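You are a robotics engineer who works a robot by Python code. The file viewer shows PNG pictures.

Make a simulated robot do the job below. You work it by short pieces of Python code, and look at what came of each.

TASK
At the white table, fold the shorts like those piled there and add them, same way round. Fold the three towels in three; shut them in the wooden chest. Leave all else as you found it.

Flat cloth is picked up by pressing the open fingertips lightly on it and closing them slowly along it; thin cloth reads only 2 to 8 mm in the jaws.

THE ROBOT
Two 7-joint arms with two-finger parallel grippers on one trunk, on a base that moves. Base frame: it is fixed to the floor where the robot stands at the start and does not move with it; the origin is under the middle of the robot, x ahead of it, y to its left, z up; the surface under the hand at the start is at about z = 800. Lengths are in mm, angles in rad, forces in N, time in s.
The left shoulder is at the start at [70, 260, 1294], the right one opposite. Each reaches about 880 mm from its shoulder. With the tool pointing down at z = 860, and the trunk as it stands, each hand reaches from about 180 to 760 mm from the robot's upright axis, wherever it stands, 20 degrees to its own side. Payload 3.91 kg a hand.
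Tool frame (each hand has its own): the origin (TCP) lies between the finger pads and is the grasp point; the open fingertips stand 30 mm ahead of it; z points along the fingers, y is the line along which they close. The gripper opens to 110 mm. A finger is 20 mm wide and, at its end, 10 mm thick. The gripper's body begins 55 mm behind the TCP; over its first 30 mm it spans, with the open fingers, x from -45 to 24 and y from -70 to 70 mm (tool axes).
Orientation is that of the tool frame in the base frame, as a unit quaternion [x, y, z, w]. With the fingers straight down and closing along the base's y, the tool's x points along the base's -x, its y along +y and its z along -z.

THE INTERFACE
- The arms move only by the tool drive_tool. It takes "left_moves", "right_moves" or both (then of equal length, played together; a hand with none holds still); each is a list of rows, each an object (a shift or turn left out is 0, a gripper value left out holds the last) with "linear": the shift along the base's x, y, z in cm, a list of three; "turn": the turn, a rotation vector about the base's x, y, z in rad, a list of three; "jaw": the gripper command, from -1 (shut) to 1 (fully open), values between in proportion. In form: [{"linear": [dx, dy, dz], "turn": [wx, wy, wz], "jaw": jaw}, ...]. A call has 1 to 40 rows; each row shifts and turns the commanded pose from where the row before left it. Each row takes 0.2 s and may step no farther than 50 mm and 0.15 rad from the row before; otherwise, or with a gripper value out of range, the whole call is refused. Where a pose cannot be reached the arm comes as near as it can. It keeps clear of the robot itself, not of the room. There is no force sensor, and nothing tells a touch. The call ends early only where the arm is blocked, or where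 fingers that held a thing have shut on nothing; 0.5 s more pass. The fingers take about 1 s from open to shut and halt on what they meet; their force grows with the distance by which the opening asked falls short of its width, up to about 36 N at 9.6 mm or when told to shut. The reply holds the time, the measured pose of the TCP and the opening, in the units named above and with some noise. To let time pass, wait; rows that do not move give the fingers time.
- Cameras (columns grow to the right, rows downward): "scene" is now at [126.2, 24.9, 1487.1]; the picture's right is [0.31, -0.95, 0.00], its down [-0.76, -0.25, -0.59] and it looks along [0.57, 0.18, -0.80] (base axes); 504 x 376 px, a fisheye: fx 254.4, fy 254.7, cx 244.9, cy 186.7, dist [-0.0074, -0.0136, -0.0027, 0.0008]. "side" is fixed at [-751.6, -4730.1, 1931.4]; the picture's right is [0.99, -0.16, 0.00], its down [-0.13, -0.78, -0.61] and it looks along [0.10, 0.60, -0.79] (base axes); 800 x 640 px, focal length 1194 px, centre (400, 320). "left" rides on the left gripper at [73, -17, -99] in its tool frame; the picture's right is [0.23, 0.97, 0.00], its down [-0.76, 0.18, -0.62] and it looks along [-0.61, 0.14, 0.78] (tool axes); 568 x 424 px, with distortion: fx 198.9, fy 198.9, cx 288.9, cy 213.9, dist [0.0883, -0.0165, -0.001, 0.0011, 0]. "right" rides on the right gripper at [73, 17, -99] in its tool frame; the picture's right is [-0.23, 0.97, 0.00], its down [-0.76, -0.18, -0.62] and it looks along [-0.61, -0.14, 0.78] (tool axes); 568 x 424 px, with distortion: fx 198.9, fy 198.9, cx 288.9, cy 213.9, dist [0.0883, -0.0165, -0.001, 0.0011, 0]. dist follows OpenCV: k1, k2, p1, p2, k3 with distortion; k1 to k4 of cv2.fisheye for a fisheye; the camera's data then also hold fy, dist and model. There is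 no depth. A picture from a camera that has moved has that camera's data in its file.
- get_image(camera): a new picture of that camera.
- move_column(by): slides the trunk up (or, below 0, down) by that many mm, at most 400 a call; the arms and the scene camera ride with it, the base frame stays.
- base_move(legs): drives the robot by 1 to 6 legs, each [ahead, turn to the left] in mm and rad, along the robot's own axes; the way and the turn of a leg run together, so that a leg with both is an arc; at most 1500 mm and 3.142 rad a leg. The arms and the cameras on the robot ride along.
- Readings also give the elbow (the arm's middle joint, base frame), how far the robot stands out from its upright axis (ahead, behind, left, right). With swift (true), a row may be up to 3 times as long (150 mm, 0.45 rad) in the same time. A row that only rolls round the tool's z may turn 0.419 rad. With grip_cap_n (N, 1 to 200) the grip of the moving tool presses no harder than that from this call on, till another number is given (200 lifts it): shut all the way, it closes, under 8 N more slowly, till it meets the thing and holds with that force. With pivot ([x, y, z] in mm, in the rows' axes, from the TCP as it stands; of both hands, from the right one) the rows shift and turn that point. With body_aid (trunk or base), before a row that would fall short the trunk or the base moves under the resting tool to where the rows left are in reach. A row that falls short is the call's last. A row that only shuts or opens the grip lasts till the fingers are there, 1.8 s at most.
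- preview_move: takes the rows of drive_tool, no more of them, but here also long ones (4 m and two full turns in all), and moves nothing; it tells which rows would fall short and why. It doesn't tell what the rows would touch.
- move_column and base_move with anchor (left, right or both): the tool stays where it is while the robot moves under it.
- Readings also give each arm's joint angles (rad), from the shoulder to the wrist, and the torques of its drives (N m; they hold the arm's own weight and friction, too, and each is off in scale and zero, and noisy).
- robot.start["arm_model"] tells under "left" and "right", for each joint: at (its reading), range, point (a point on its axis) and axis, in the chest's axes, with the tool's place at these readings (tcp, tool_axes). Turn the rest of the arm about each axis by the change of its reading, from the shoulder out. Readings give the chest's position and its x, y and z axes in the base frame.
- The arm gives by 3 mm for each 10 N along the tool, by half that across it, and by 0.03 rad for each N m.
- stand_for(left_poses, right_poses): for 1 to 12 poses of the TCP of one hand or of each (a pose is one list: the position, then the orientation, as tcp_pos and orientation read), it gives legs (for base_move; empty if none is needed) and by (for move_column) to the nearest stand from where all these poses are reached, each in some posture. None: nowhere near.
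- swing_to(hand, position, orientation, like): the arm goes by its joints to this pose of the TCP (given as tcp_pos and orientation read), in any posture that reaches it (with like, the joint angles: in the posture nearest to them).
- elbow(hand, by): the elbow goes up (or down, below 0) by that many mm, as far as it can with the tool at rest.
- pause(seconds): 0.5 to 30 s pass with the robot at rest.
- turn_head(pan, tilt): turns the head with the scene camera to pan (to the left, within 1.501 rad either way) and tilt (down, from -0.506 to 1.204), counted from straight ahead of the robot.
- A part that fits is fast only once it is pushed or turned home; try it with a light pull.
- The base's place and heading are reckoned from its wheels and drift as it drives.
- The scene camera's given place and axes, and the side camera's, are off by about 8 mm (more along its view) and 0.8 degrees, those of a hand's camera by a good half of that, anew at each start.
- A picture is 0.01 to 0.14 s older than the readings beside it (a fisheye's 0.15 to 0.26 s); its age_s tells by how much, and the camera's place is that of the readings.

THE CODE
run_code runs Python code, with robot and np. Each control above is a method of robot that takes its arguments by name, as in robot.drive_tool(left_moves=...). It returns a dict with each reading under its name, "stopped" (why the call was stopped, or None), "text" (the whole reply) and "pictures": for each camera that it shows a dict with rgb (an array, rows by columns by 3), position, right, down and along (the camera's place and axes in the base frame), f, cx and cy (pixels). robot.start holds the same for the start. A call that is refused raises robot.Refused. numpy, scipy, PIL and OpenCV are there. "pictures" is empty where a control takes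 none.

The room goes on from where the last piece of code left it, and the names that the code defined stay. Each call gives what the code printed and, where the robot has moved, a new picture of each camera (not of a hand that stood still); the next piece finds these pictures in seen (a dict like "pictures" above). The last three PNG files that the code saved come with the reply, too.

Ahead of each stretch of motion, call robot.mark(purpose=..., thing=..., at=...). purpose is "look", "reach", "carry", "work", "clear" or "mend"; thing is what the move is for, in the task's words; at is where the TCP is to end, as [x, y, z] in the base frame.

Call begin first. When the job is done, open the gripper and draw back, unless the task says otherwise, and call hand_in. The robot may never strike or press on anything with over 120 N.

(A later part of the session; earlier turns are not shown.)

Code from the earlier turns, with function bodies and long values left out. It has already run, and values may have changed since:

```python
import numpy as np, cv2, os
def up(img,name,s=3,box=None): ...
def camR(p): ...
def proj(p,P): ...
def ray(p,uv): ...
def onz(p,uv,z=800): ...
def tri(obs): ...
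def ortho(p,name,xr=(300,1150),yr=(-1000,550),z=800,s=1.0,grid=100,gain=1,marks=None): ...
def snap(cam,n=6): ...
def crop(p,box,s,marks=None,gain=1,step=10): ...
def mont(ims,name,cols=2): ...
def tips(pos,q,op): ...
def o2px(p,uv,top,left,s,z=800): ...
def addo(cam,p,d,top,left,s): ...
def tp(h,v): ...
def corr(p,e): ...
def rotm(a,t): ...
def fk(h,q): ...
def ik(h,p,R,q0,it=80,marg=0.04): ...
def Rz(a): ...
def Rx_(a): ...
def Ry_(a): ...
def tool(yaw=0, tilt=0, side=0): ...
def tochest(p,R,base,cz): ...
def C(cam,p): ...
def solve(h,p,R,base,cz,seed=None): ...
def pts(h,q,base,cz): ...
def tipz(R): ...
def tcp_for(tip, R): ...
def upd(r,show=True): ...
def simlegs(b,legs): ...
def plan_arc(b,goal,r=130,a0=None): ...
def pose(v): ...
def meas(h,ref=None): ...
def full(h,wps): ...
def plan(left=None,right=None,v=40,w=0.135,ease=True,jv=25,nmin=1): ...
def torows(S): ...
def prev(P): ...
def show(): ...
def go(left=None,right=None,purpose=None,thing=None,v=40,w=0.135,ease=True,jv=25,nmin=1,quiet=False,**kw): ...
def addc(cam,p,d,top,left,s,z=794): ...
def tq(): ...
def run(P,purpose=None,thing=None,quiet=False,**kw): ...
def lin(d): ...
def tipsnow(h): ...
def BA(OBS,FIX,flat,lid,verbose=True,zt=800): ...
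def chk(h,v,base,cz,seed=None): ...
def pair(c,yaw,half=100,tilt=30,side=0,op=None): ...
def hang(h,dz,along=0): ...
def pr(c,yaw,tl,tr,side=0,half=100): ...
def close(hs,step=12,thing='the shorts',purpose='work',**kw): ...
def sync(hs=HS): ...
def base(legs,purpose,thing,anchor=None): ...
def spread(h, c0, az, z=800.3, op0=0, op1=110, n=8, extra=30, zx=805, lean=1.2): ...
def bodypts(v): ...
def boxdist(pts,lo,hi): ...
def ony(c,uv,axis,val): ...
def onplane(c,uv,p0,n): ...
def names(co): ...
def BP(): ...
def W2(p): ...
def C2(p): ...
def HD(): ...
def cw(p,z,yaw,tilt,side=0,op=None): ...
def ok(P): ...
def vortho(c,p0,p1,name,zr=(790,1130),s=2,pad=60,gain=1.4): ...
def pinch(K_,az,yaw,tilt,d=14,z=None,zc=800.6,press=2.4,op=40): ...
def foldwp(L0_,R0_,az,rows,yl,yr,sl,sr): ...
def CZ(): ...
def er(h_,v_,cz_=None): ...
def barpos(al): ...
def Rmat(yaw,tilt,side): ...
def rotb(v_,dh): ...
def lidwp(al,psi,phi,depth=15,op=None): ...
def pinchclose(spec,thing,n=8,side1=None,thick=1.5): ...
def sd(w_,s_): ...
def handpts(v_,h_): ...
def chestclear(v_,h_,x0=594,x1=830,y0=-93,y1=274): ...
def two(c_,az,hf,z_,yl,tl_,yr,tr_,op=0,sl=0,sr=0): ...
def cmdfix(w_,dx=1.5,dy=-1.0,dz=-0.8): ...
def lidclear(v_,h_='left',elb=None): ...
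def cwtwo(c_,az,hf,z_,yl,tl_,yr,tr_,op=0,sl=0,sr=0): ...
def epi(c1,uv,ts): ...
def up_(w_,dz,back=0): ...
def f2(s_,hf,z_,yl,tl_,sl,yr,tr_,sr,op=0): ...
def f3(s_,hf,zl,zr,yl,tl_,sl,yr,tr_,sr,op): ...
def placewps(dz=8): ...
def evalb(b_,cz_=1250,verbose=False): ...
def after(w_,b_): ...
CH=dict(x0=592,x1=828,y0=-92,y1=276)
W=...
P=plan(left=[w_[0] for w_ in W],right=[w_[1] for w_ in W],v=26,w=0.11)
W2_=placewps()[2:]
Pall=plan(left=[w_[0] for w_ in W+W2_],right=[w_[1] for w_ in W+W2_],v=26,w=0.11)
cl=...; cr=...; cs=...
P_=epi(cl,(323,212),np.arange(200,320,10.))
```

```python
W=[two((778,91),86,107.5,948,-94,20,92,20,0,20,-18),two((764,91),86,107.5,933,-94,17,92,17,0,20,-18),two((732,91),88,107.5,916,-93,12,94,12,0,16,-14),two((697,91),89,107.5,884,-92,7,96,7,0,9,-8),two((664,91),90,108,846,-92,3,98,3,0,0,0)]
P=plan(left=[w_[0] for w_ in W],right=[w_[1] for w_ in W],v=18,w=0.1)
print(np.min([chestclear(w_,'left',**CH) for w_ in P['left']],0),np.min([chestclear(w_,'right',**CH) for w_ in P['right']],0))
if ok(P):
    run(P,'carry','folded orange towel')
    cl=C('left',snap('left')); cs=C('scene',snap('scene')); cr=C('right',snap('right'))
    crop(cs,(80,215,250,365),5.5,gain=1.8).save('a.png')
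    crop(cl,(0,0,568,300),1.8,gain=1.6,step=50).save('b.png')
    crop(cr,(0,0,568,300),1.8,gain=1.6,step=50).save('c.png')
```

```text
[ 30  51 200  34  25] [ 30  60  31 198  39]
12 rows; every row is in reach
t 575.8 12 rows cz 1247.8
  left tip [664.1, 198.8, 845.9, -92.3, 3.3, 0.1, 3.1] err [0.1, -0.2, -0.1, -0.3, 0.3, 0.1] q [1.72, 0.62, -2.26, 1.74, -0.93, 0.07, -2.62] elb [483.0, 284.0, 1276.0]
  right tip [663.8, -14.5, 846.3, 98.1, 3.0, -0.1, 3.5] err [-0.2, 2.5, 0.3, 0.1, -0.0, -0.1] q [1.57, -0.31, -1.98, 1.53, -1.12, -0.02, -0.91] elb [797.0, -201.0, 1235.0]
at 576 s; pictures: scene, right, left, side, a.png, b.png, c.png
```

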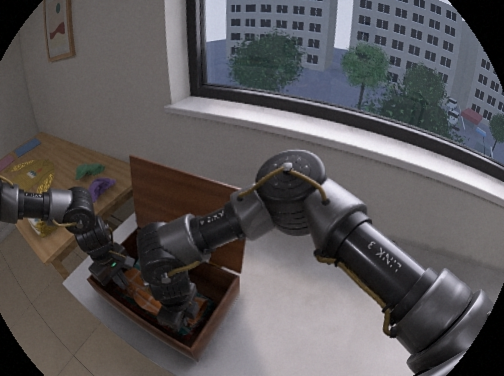

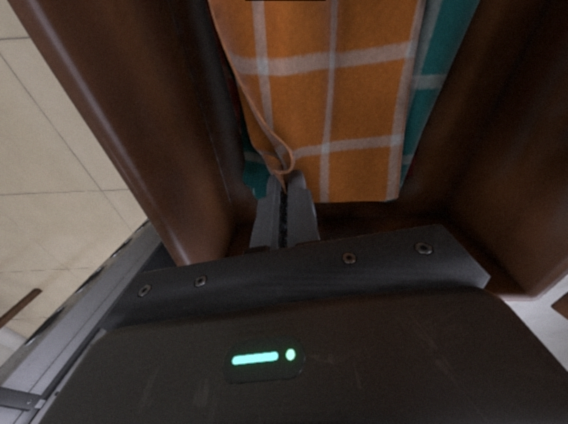

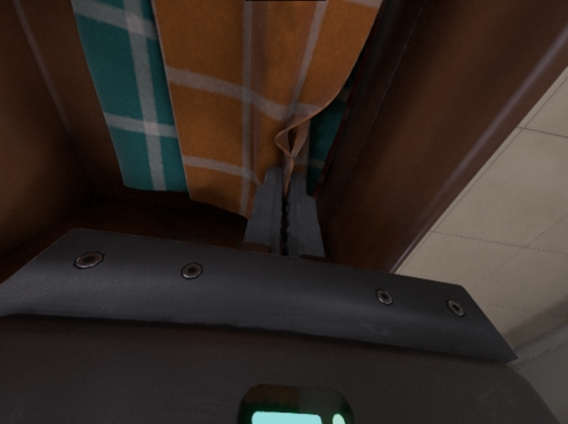

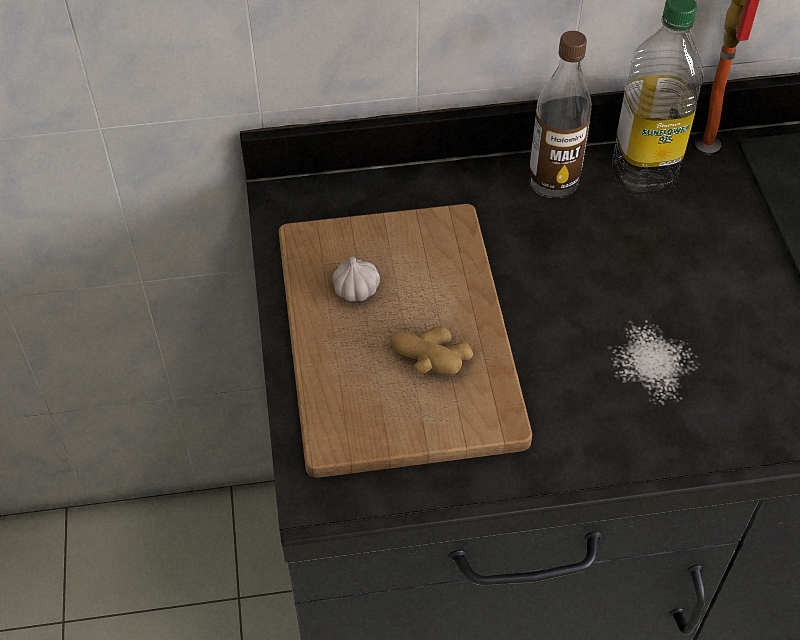

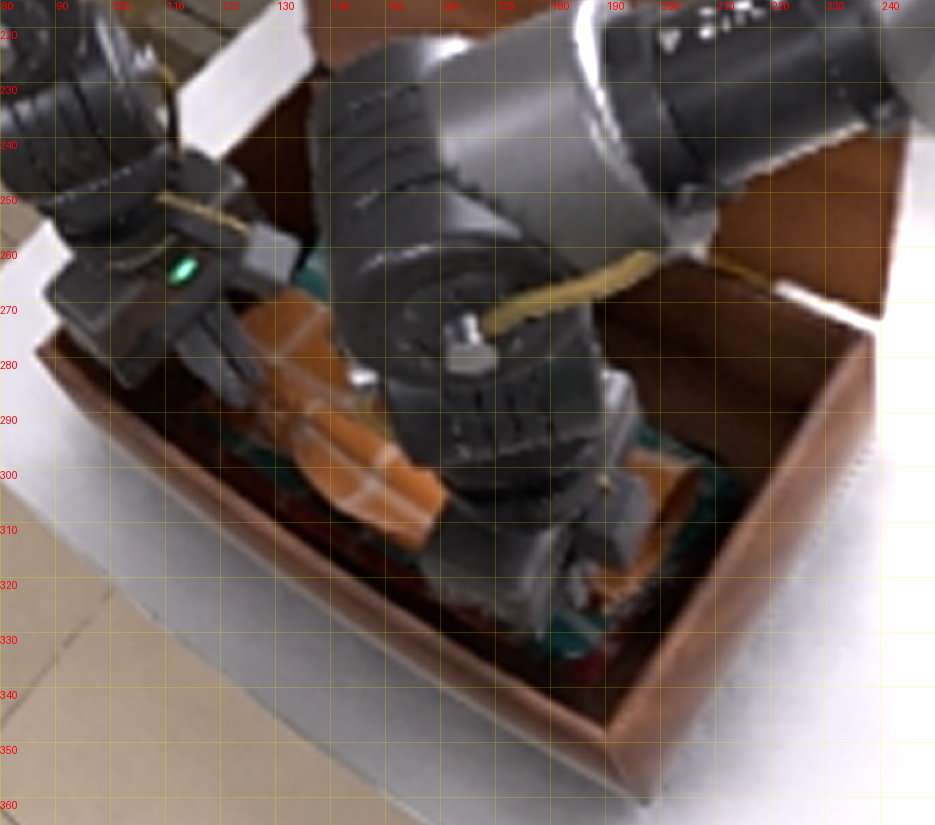

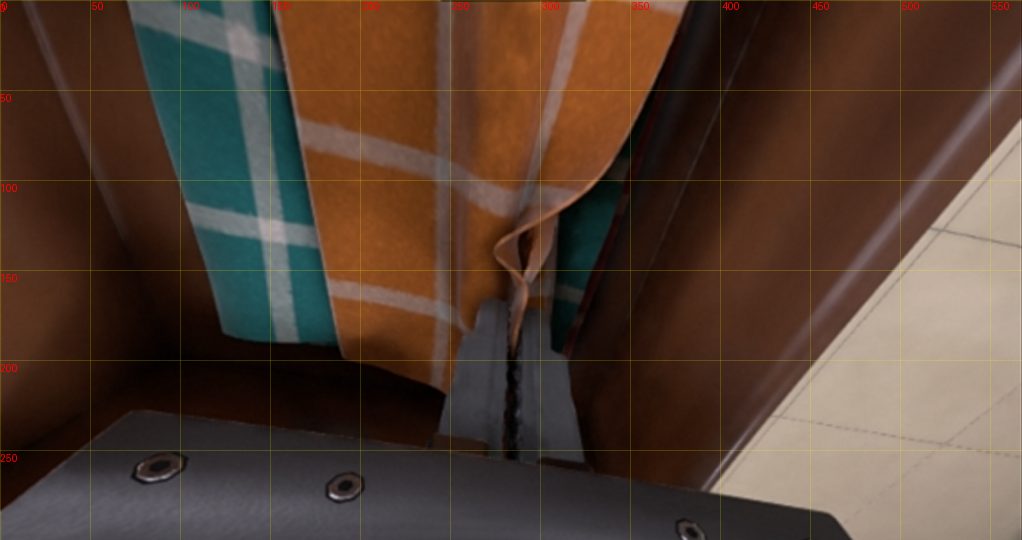

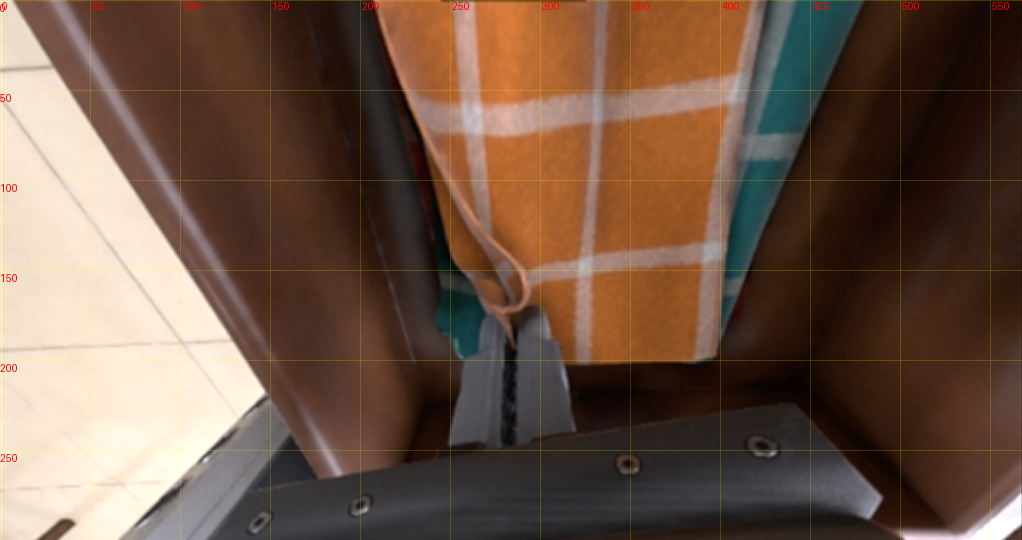

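```python
ortho(cl,'b.png',xr=(590,820),yr=(40,290),z=830,s=3.6,grid=25,gain=2)
ortho(cr,'c.png',xr=(590,820),yr=(-90,160),z=830,s=3.6,grid=25,gain=1.8)
crop(cl,(100,60,330,260),4.5,gain=2.2).save('a.png')
print(cl['position'],cr['position'])
```

```text
[672.16465851 138.01325235 971.58305751] [672.89971653  55.98700543 982.44541186]
at 576 s; pictures: b.png, c.png, a.png
```

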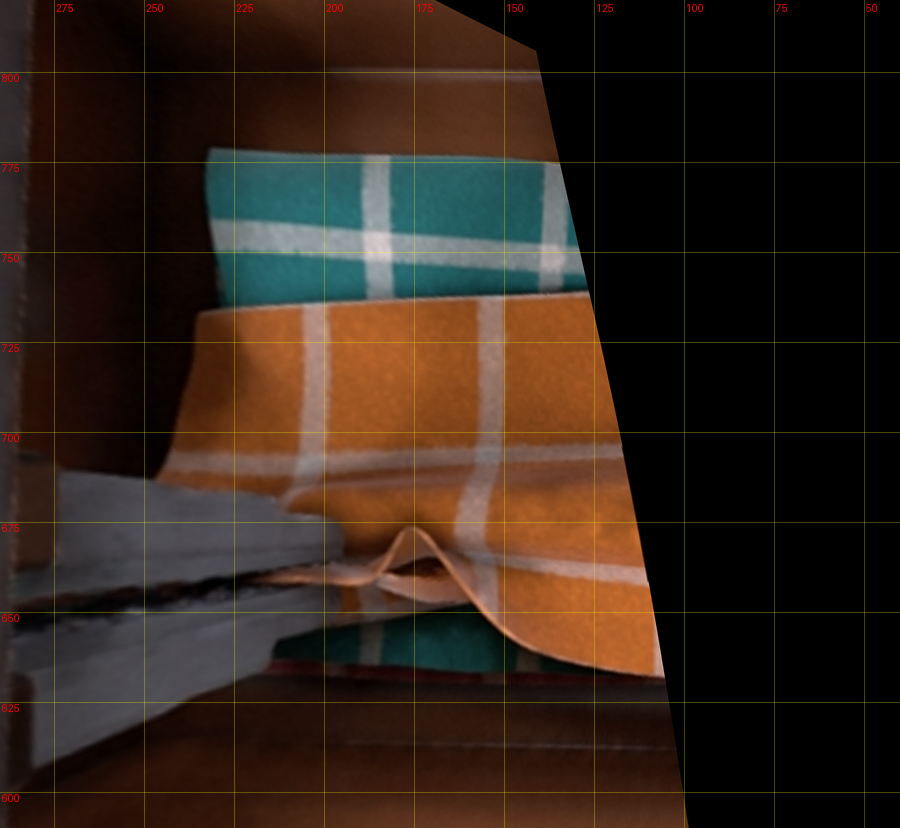

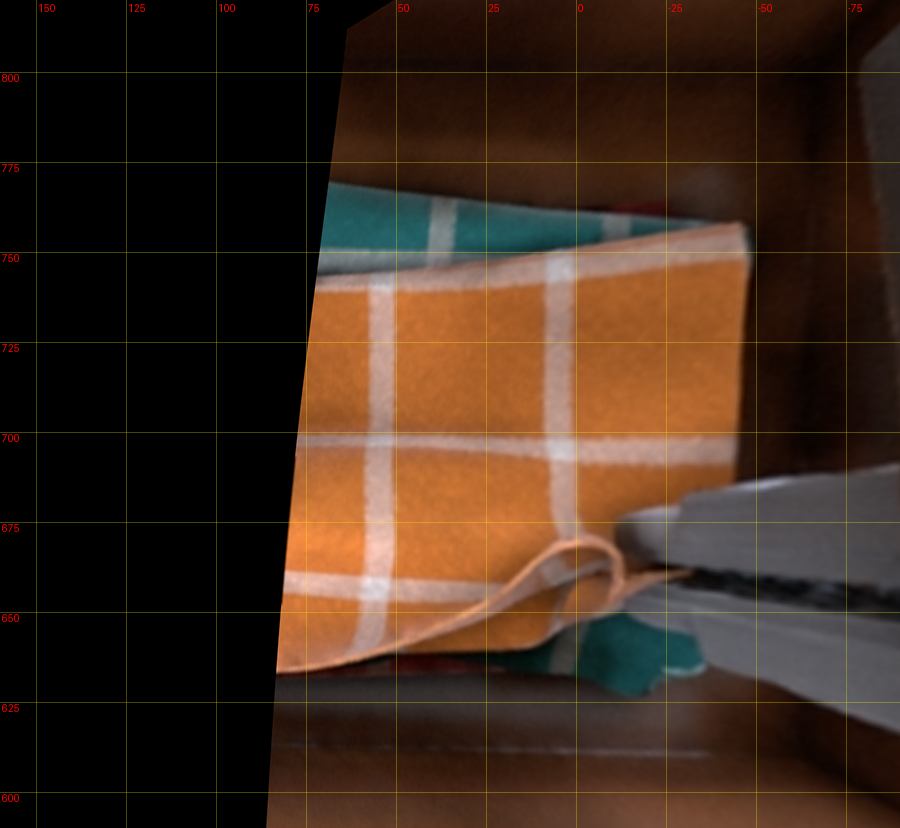

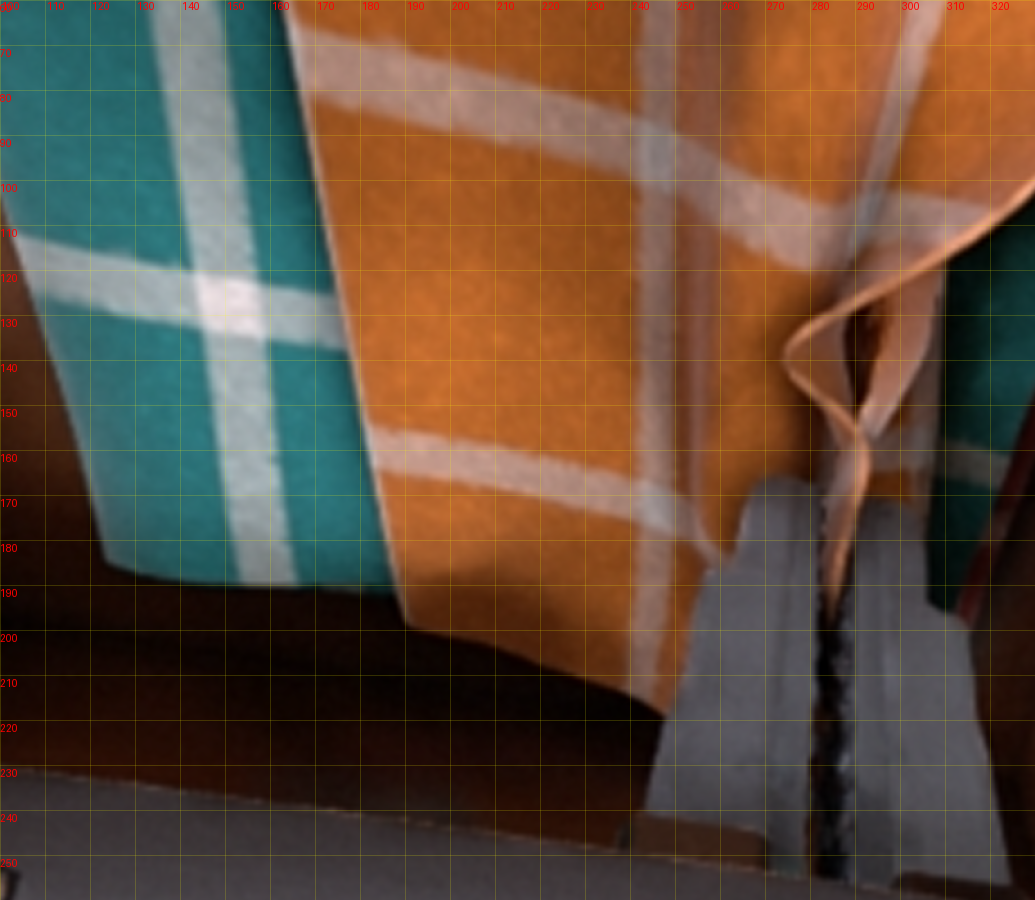

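```python
wl=(644,198,841,-92,3,-4,0); wr=(657,-17,843,98,3,2,0)
print(chestclear(np.array(wl),'left',**CH),chestclear(np.array(wr),'right',**CH))
P=plan(left=[wl],right=[wr],v=9)
if ok(P):
    run(P,'carry','folded orange towel')
    cl=C('left',snap('left')); cs=C('scene',snap('scene')); cr=C('right',snap('right'))
    ortho(cl,'b.png',xr=(590,820),yr=(40,290),z=830,s=3.6,grid=25,gain=2)
    ortho(cr,'c.png',xr=(590,820),yr=(-90,160),z=830,s=3.6,grid=25,gain=1.8)
    crop(cs,(80,215,250,365),5.5,gain=1.8).save('a.png')
```

```text
[22, 99, 196, 30, 108] [29, 86, 30, 196, 95]
4 rows; every row is in reach
t 577.1 4 rows cz 1250.3
  left tip [644.3, 198.6, 840.4, -91.9, 3.2, -3.8, 3.1] err [0.3, 0.6, -0.6, 0.1, 0.2, 0.2] q [1.68, 0.63, -2.21, 1.74, -1.01, 0.07, -2.62] elb [481.0, 286.0, 1266.0]
  right tip [656.3, -14.1, 842.8, 98.0, 3.2, 1.7, 3.5] err [-0.7, 2.9, -0.2, 0.0, 0.2, -0.3] q [1.55, -0.31, -1.98, 1.52, -1.11, -0.01, -0.92] elb [797.0, -202.0, 1230.0]
at 577 s; pictures: scene, right, left, side, b.png, c.png, a.png
```

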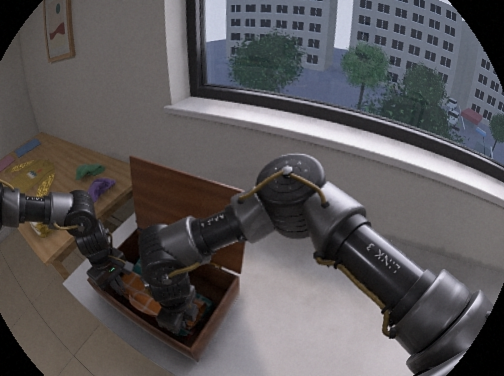

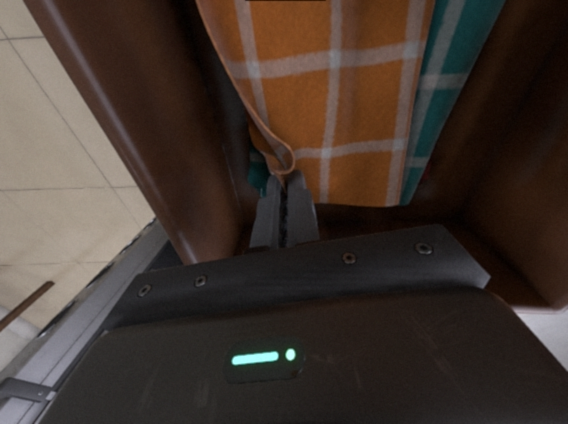

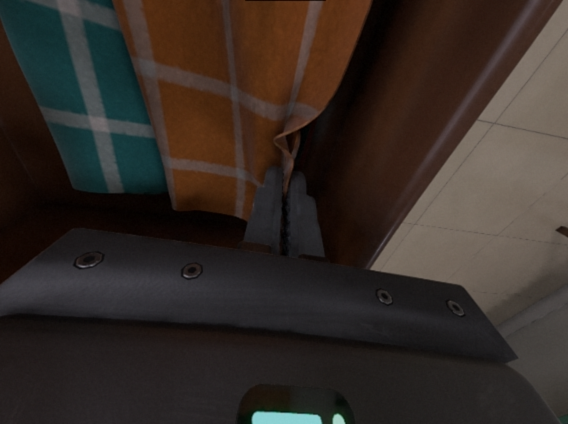

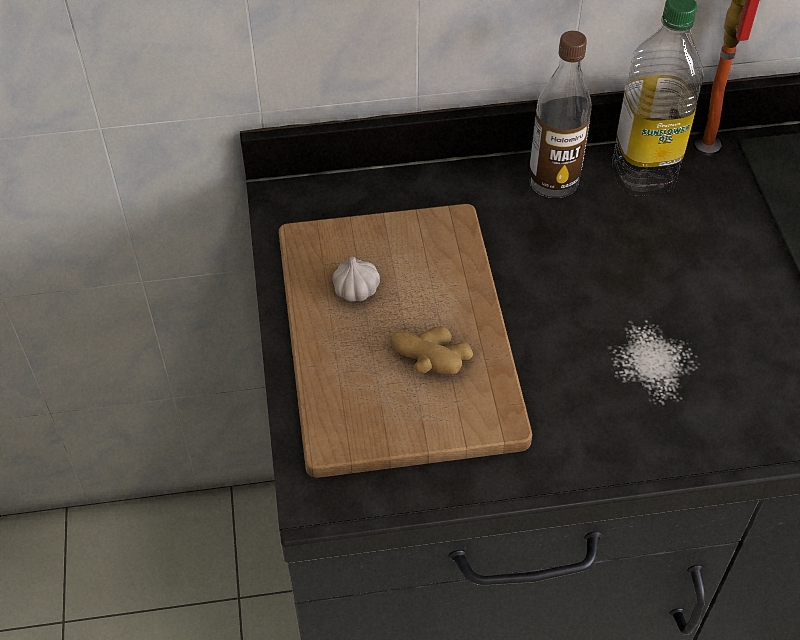

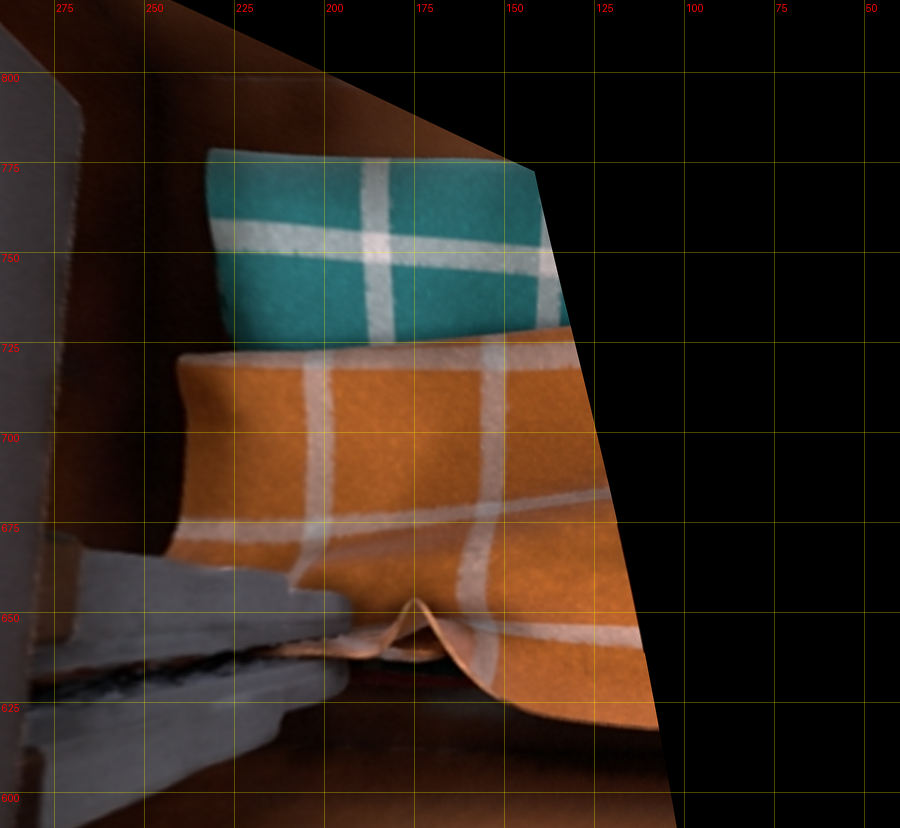

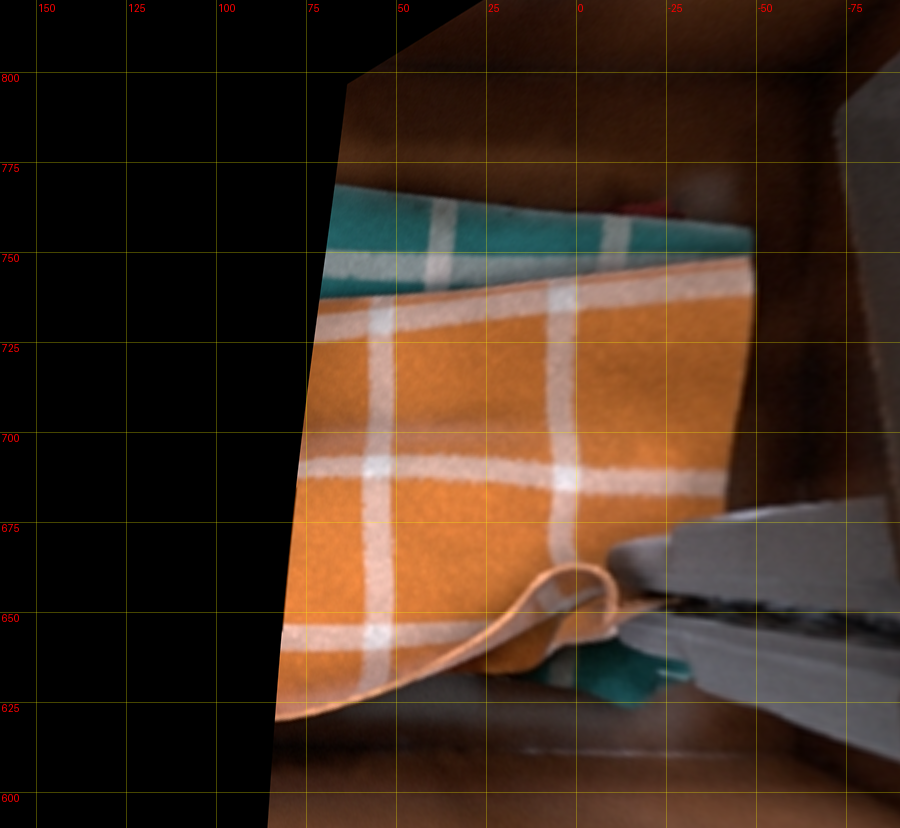

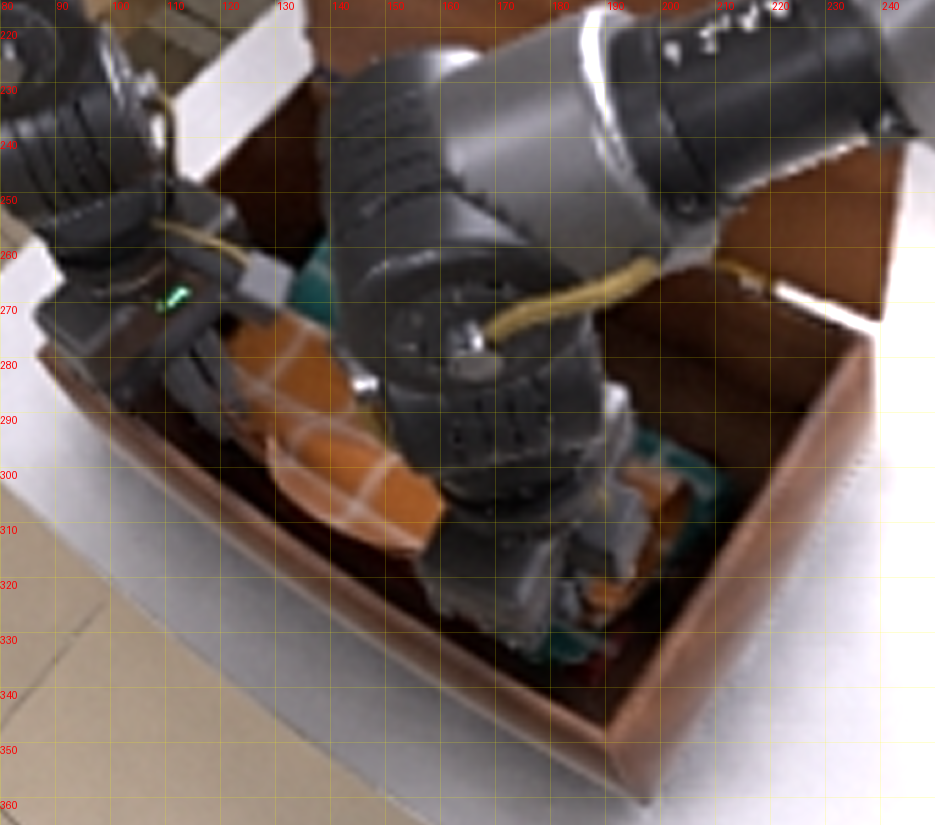

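```python
crop(cs,(105,260,175,325),13,gain=2.0,step=5).save('a.png')
crop(cl,(110,0,390,240),3.6,gain=2.2).save('b.png')
crop(cr,(180,0,460,240),3.6,gain=1.8).save('c.png')
```

```text
at 577 s; pictures: a.png, b.png, c.png
```

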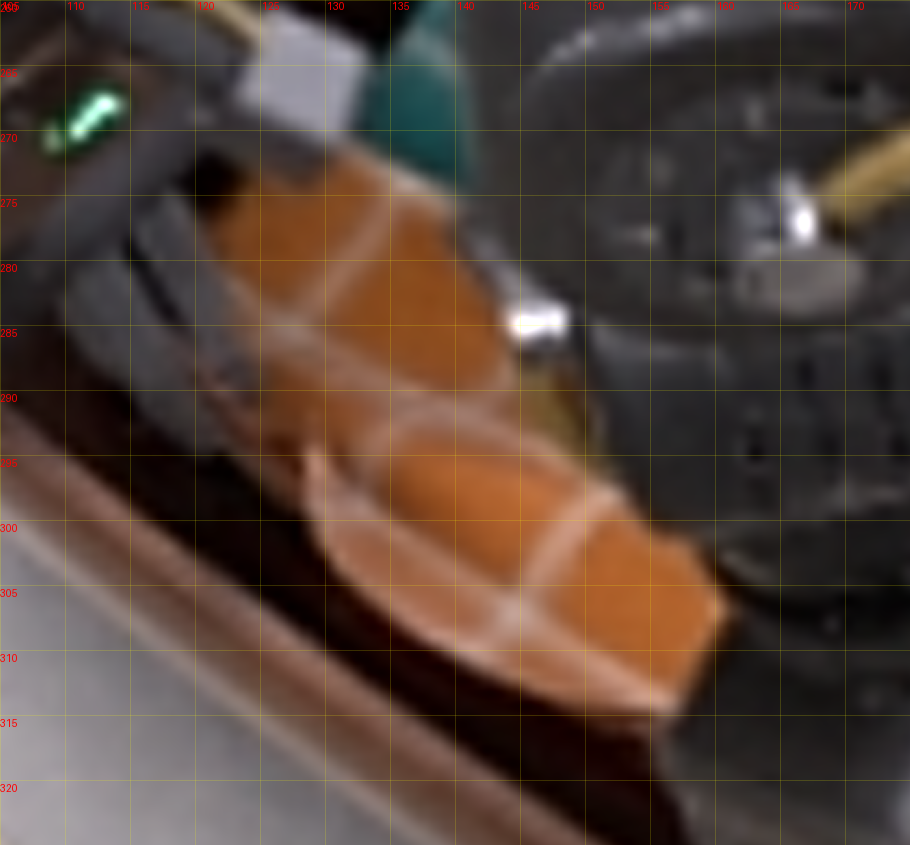

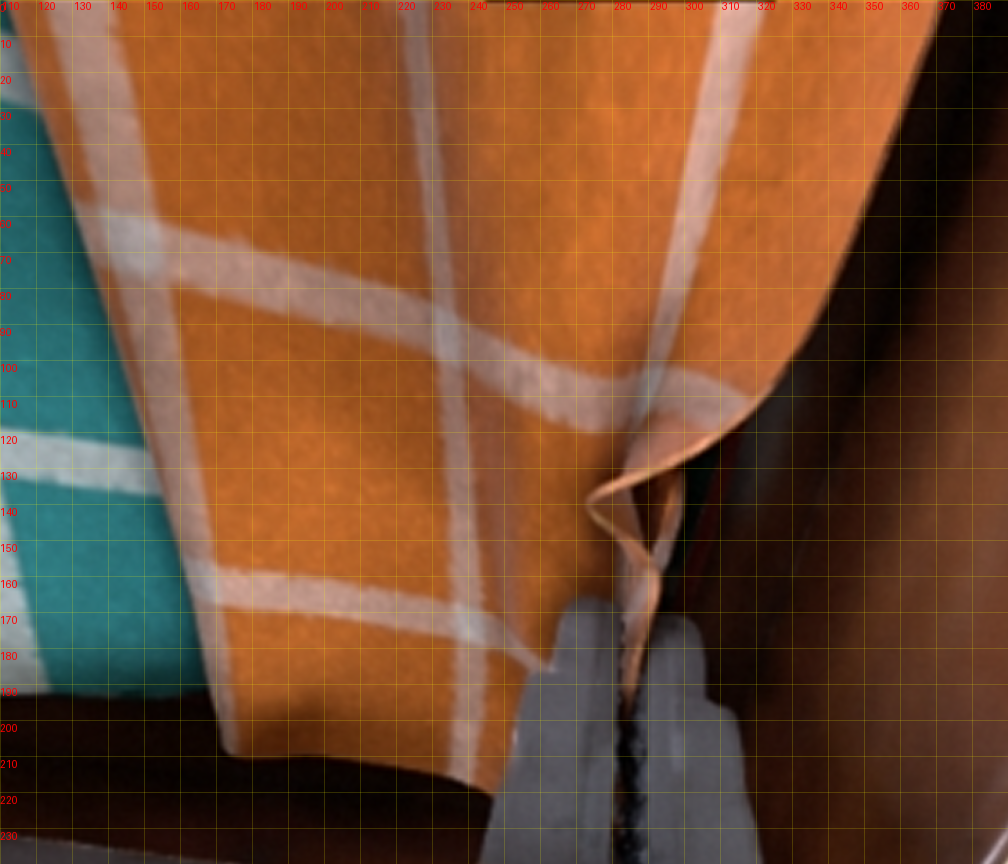

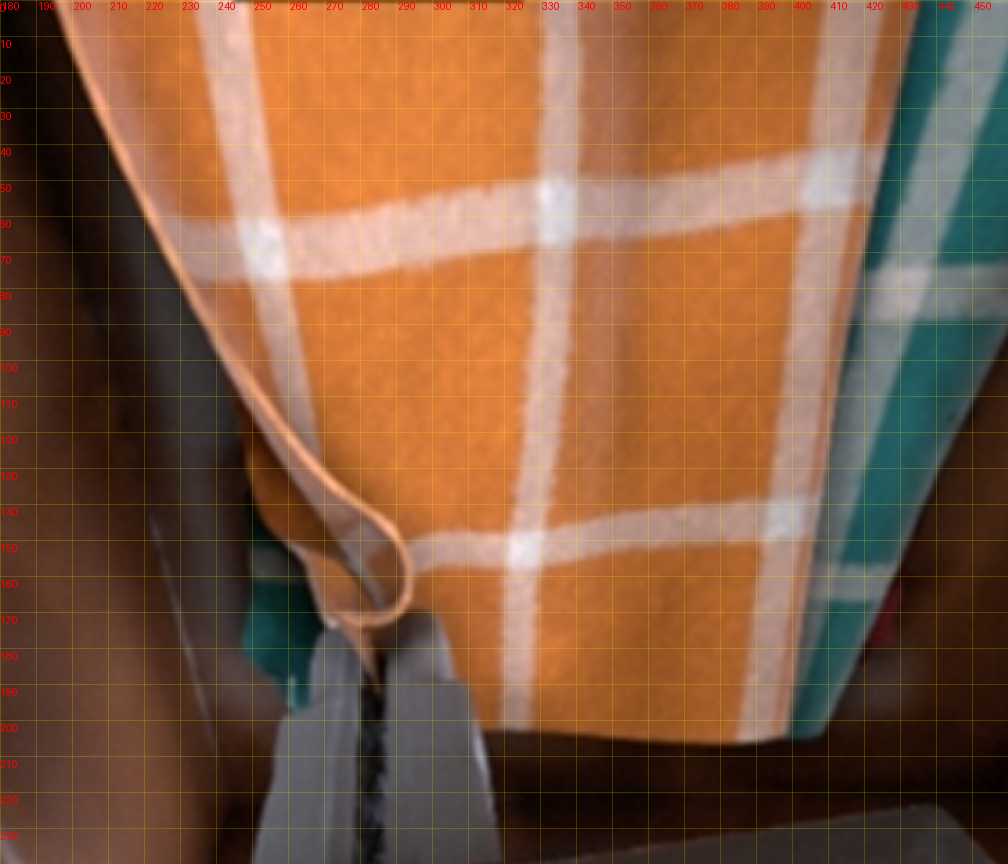

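```python
for nm,o_ in [('2nd x202',[(cl,(239,173)),(cs,(127,285))]),('3rd x202',[(cl,(166,162)),(cs,(136,274.5))]),('2nd x153',[(cl,(234,93)),(cs,(141,291))]),('1st x153',[(cl,(290,110)),(cs,(132,299))])]:
    X,e_=tri(o_); print(nm,np.round(X),e_)
# heights from stripe spacing (49 mm) in right camera
for nm,a_,b_ in [('1st',(254,69),(280,152)),('2nd',(335,58),(326,152)),('3rd',(411,50),(398,144))]:
    print(nm,[(z_,np.round(onz(cr,a_,z_)[0][:2]).tolist(),round(float(np.linalg.norm(onz(cr,a_,z_)[0]-onz(cr,b_,z_)[0])),1)) for z_ in (825,835,845)])
for nm,a_,b_ in [('2nd',(239,173),(234,93)),('3rd',(166,162),(147,67))]:
    print(nm,[(z_,np.round(onz(cl,a_,z_)[0][:2]).tolist(),round(float(np.linalg.norm(onz(cl,a_,z_)[0]-onz(cl,b_,z_)[0])),1)) for z_ in (825,835,845)])
```

```text
2nd x202 [673. 201. 833.] [0.8, 0.8]
3rd x202 [718. 199. 836.] [0.3, 0.3]
2nd x153 [681. 154. 827.] [1.6, 1.6]
1st x153 [645. 157. 832.] [1.3, 1.3]
1st [(825, [643.0, 55.0], 51.8), (835, [645.0, 55.0], 48.4), (845, [646.0, 56.0], 45.1)]
2nd [(825, [692.0, 56.0], 54.4), (835, [690.0, 56.0], 50.8), (845, [689.0, 56.0], 47.3)]
3rd [(825, [733.0, 54.0], 52.2), (835, [729.0, 54.0], 48.8), (845, [725.0, 54.0], 45.4)]
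2nd [(825, [675.0, 204.0], 49.5), (835, [674.0, 199.0], 45.9), (845, [673.0, 195.0], 42.4)]
3rd [(825, [723.0, 205.0], 51.5), (835, [718.0, 200.0], 47.8), (845, [714.0, 195.0], 44.2)]
at 577 s; pictures: none, as the robot has not moved
```

```python
SL=[(643,199,841,-92,3,-3,14),(643,200,842,-92,3,-1,22),(645,202,845,-92,3,0,30)]
SR=[(654,-17,843,98,3,2,14),(652,-17,844,98,3,1,24),(652,-19,846,98,3,0,36)]
print([chestclear(np.array(w_,float),'left',**CH) for w_ in SL],[chestclear(np.array(w_,float),'right',**CH) for w_ in SR])
P1=lin({'left':SL+[SL[-1]],'right':SR+[SR[-1]]})
if ok(P1):
    run(P1,'clear','folded orange towel',quiet=True)
    P=plan(left=[(645,204,885,-92,3,0,30),(660,198,975,-92,8,3,30)],right=[(652,-21,886,98,3,0,36),(662,-22,978,97,8,-2,36)],v=24)
    print(np.min([chestclear(w_,'left',**CH) for w_ in P['left']],0),np.min([chestclear(w_,'right',**CH) for w_ in P['right']],0))
    if ok(P):
        run(P,'clear','folded orange towel')
        cl=C('left',snap('left')); cs=C('scene',snap('scene')); cr=C('right',snap('right'))
        ortho(cl,'b.png',xr=(580,820),yr=(-80,290),z=830,s=2.6,grid=50,gain=1.8)
        ortho(cr,'c.png',xr=(580,820),yr=(-80,290),z=830,s=2.6,grid=50,gain=1.6)
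        crop(cs,(80,215,250,365),5.5,gain=1.8).save('a.png')
```

```text
[[14, 102, 197, 30, 111], [9, 105, 199, 31, 115], [6, 106, 202, 32, 115]] [[24, 89, 30, 196, 98], [16, 93, 30, 197, 102], [10, 95, 31, 200, 104]]
4 rows; every row is in reach
[  6 106 202  32 115] [ 10  95  31 200 104]
7 rows; every row is in reach
t 580.0 7 rows cz 1250.2
  left tip [659.3, 199.1, 975.2, -91.9, 8.1, 3.0, 29.7] err [-0.7, 1.1, 0.2, 0.1, 0.1, -0.0] q [1.93, 0.77, -2.09, 1.87, -1.12, 0.26, -2.62] elb [424.0, 300.0, 1338.0]
  right tip [661.2, -20.5, 978.3, 97.2, 8.1, -2.1, 36.0] err [-0.8, 1.5, 0.3, 0.2, 0.1, -0.1] q [1.8, -0.22, -1.74, 1.79, -1.24, 0.04, -0.72] elb [816.0, -227.0, 1327.0]
at 580 s; pictures: scene, right, left, side, b.png, c.png, a.png
```

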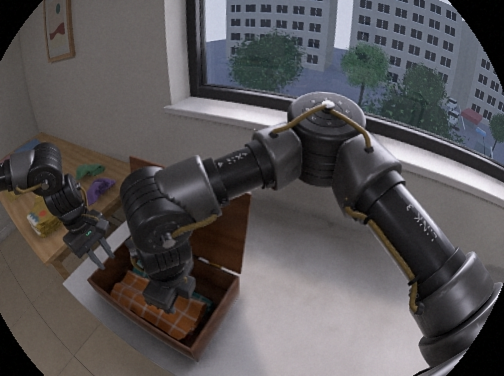

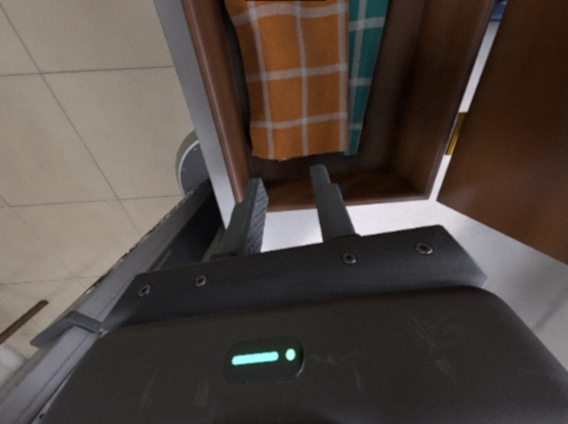

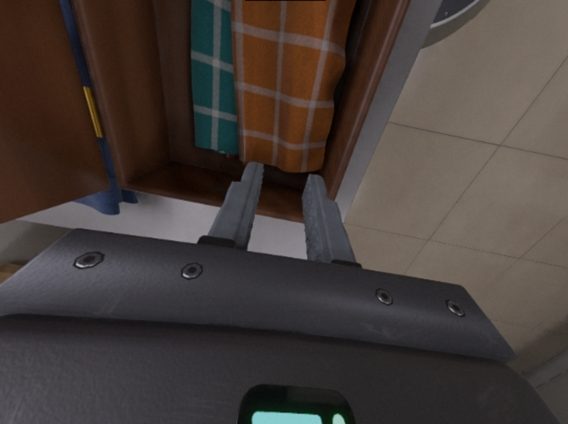

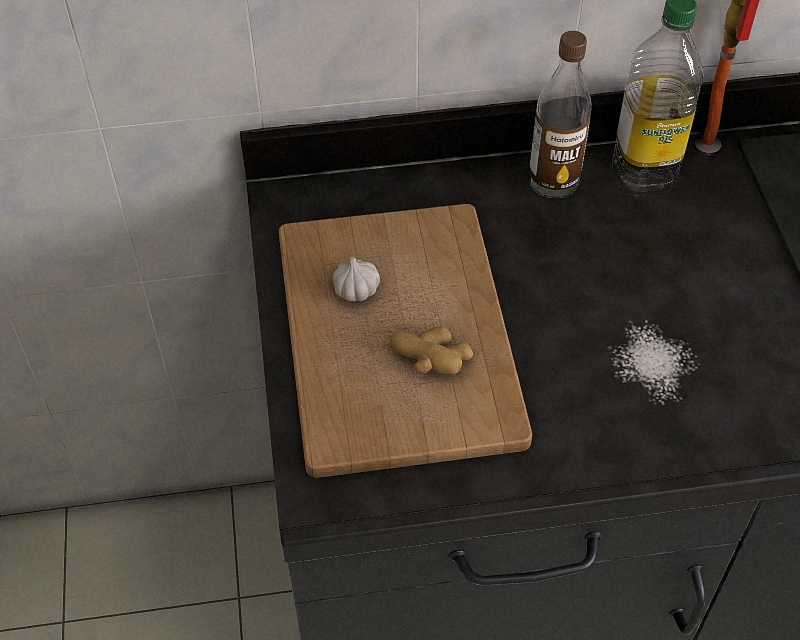

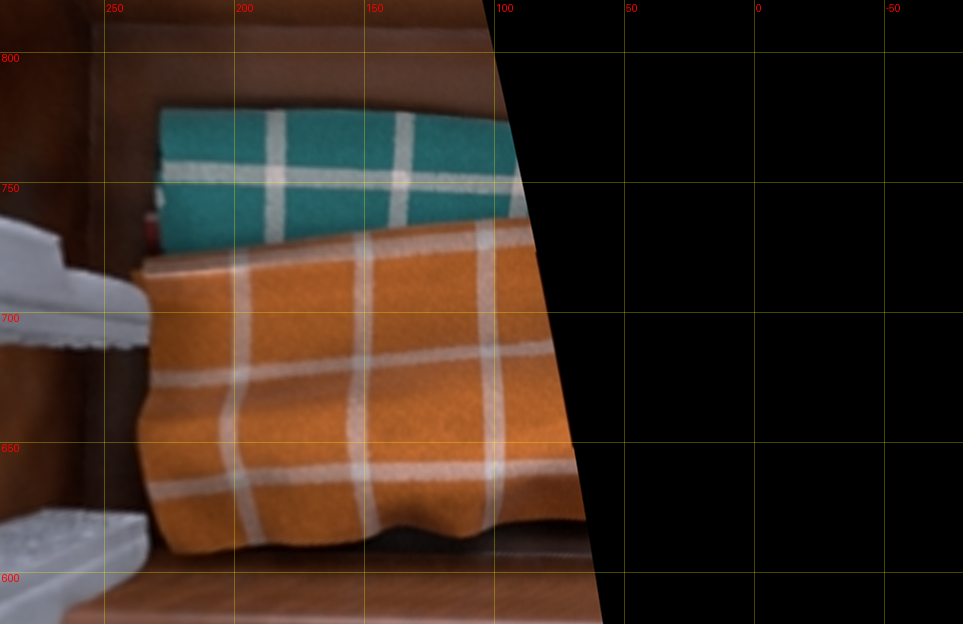

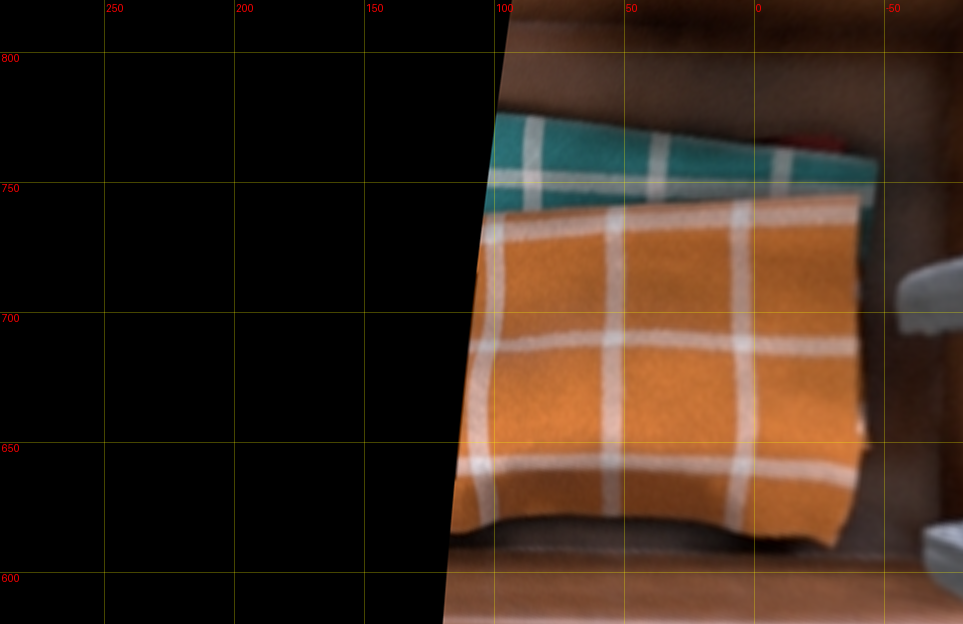

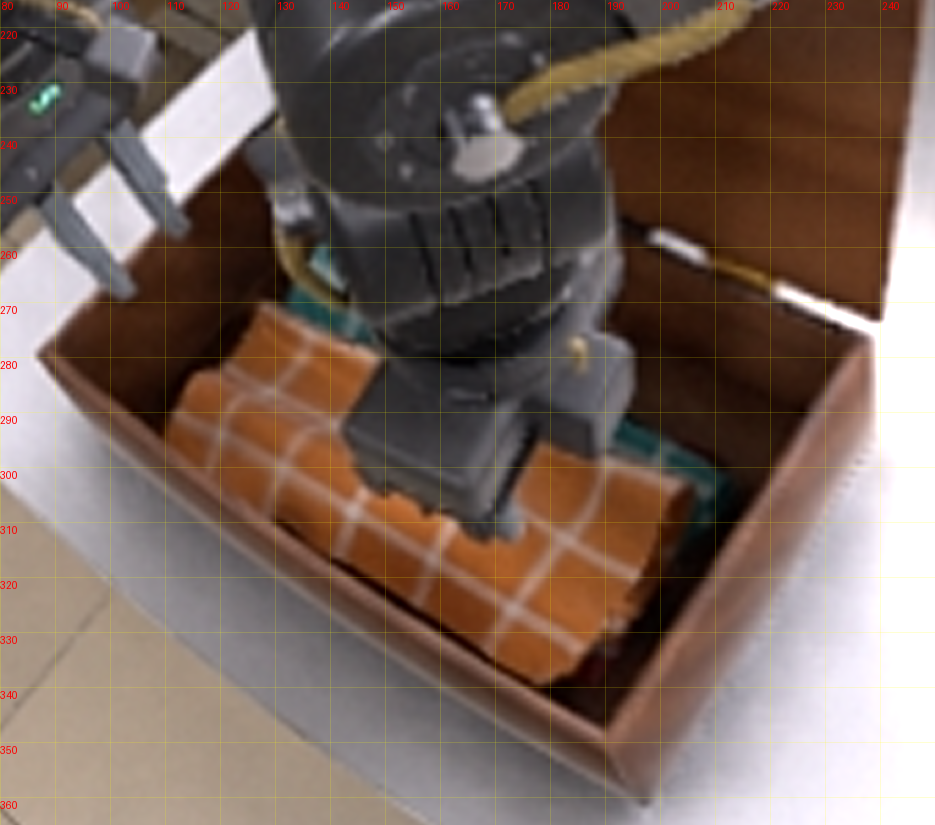

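```python
crop(cs,(100,260,215,345),8.5,gain=2.0,step=5).save('a.png')
crop(cl,(180,0,370,190),5,gain=1.9).save('b.png')
crop(cr,(210,0,400,190),5,gain=1.6).save('c.png')
```

```text
at 580 s; pictures: a.png, b.png, c.png
```

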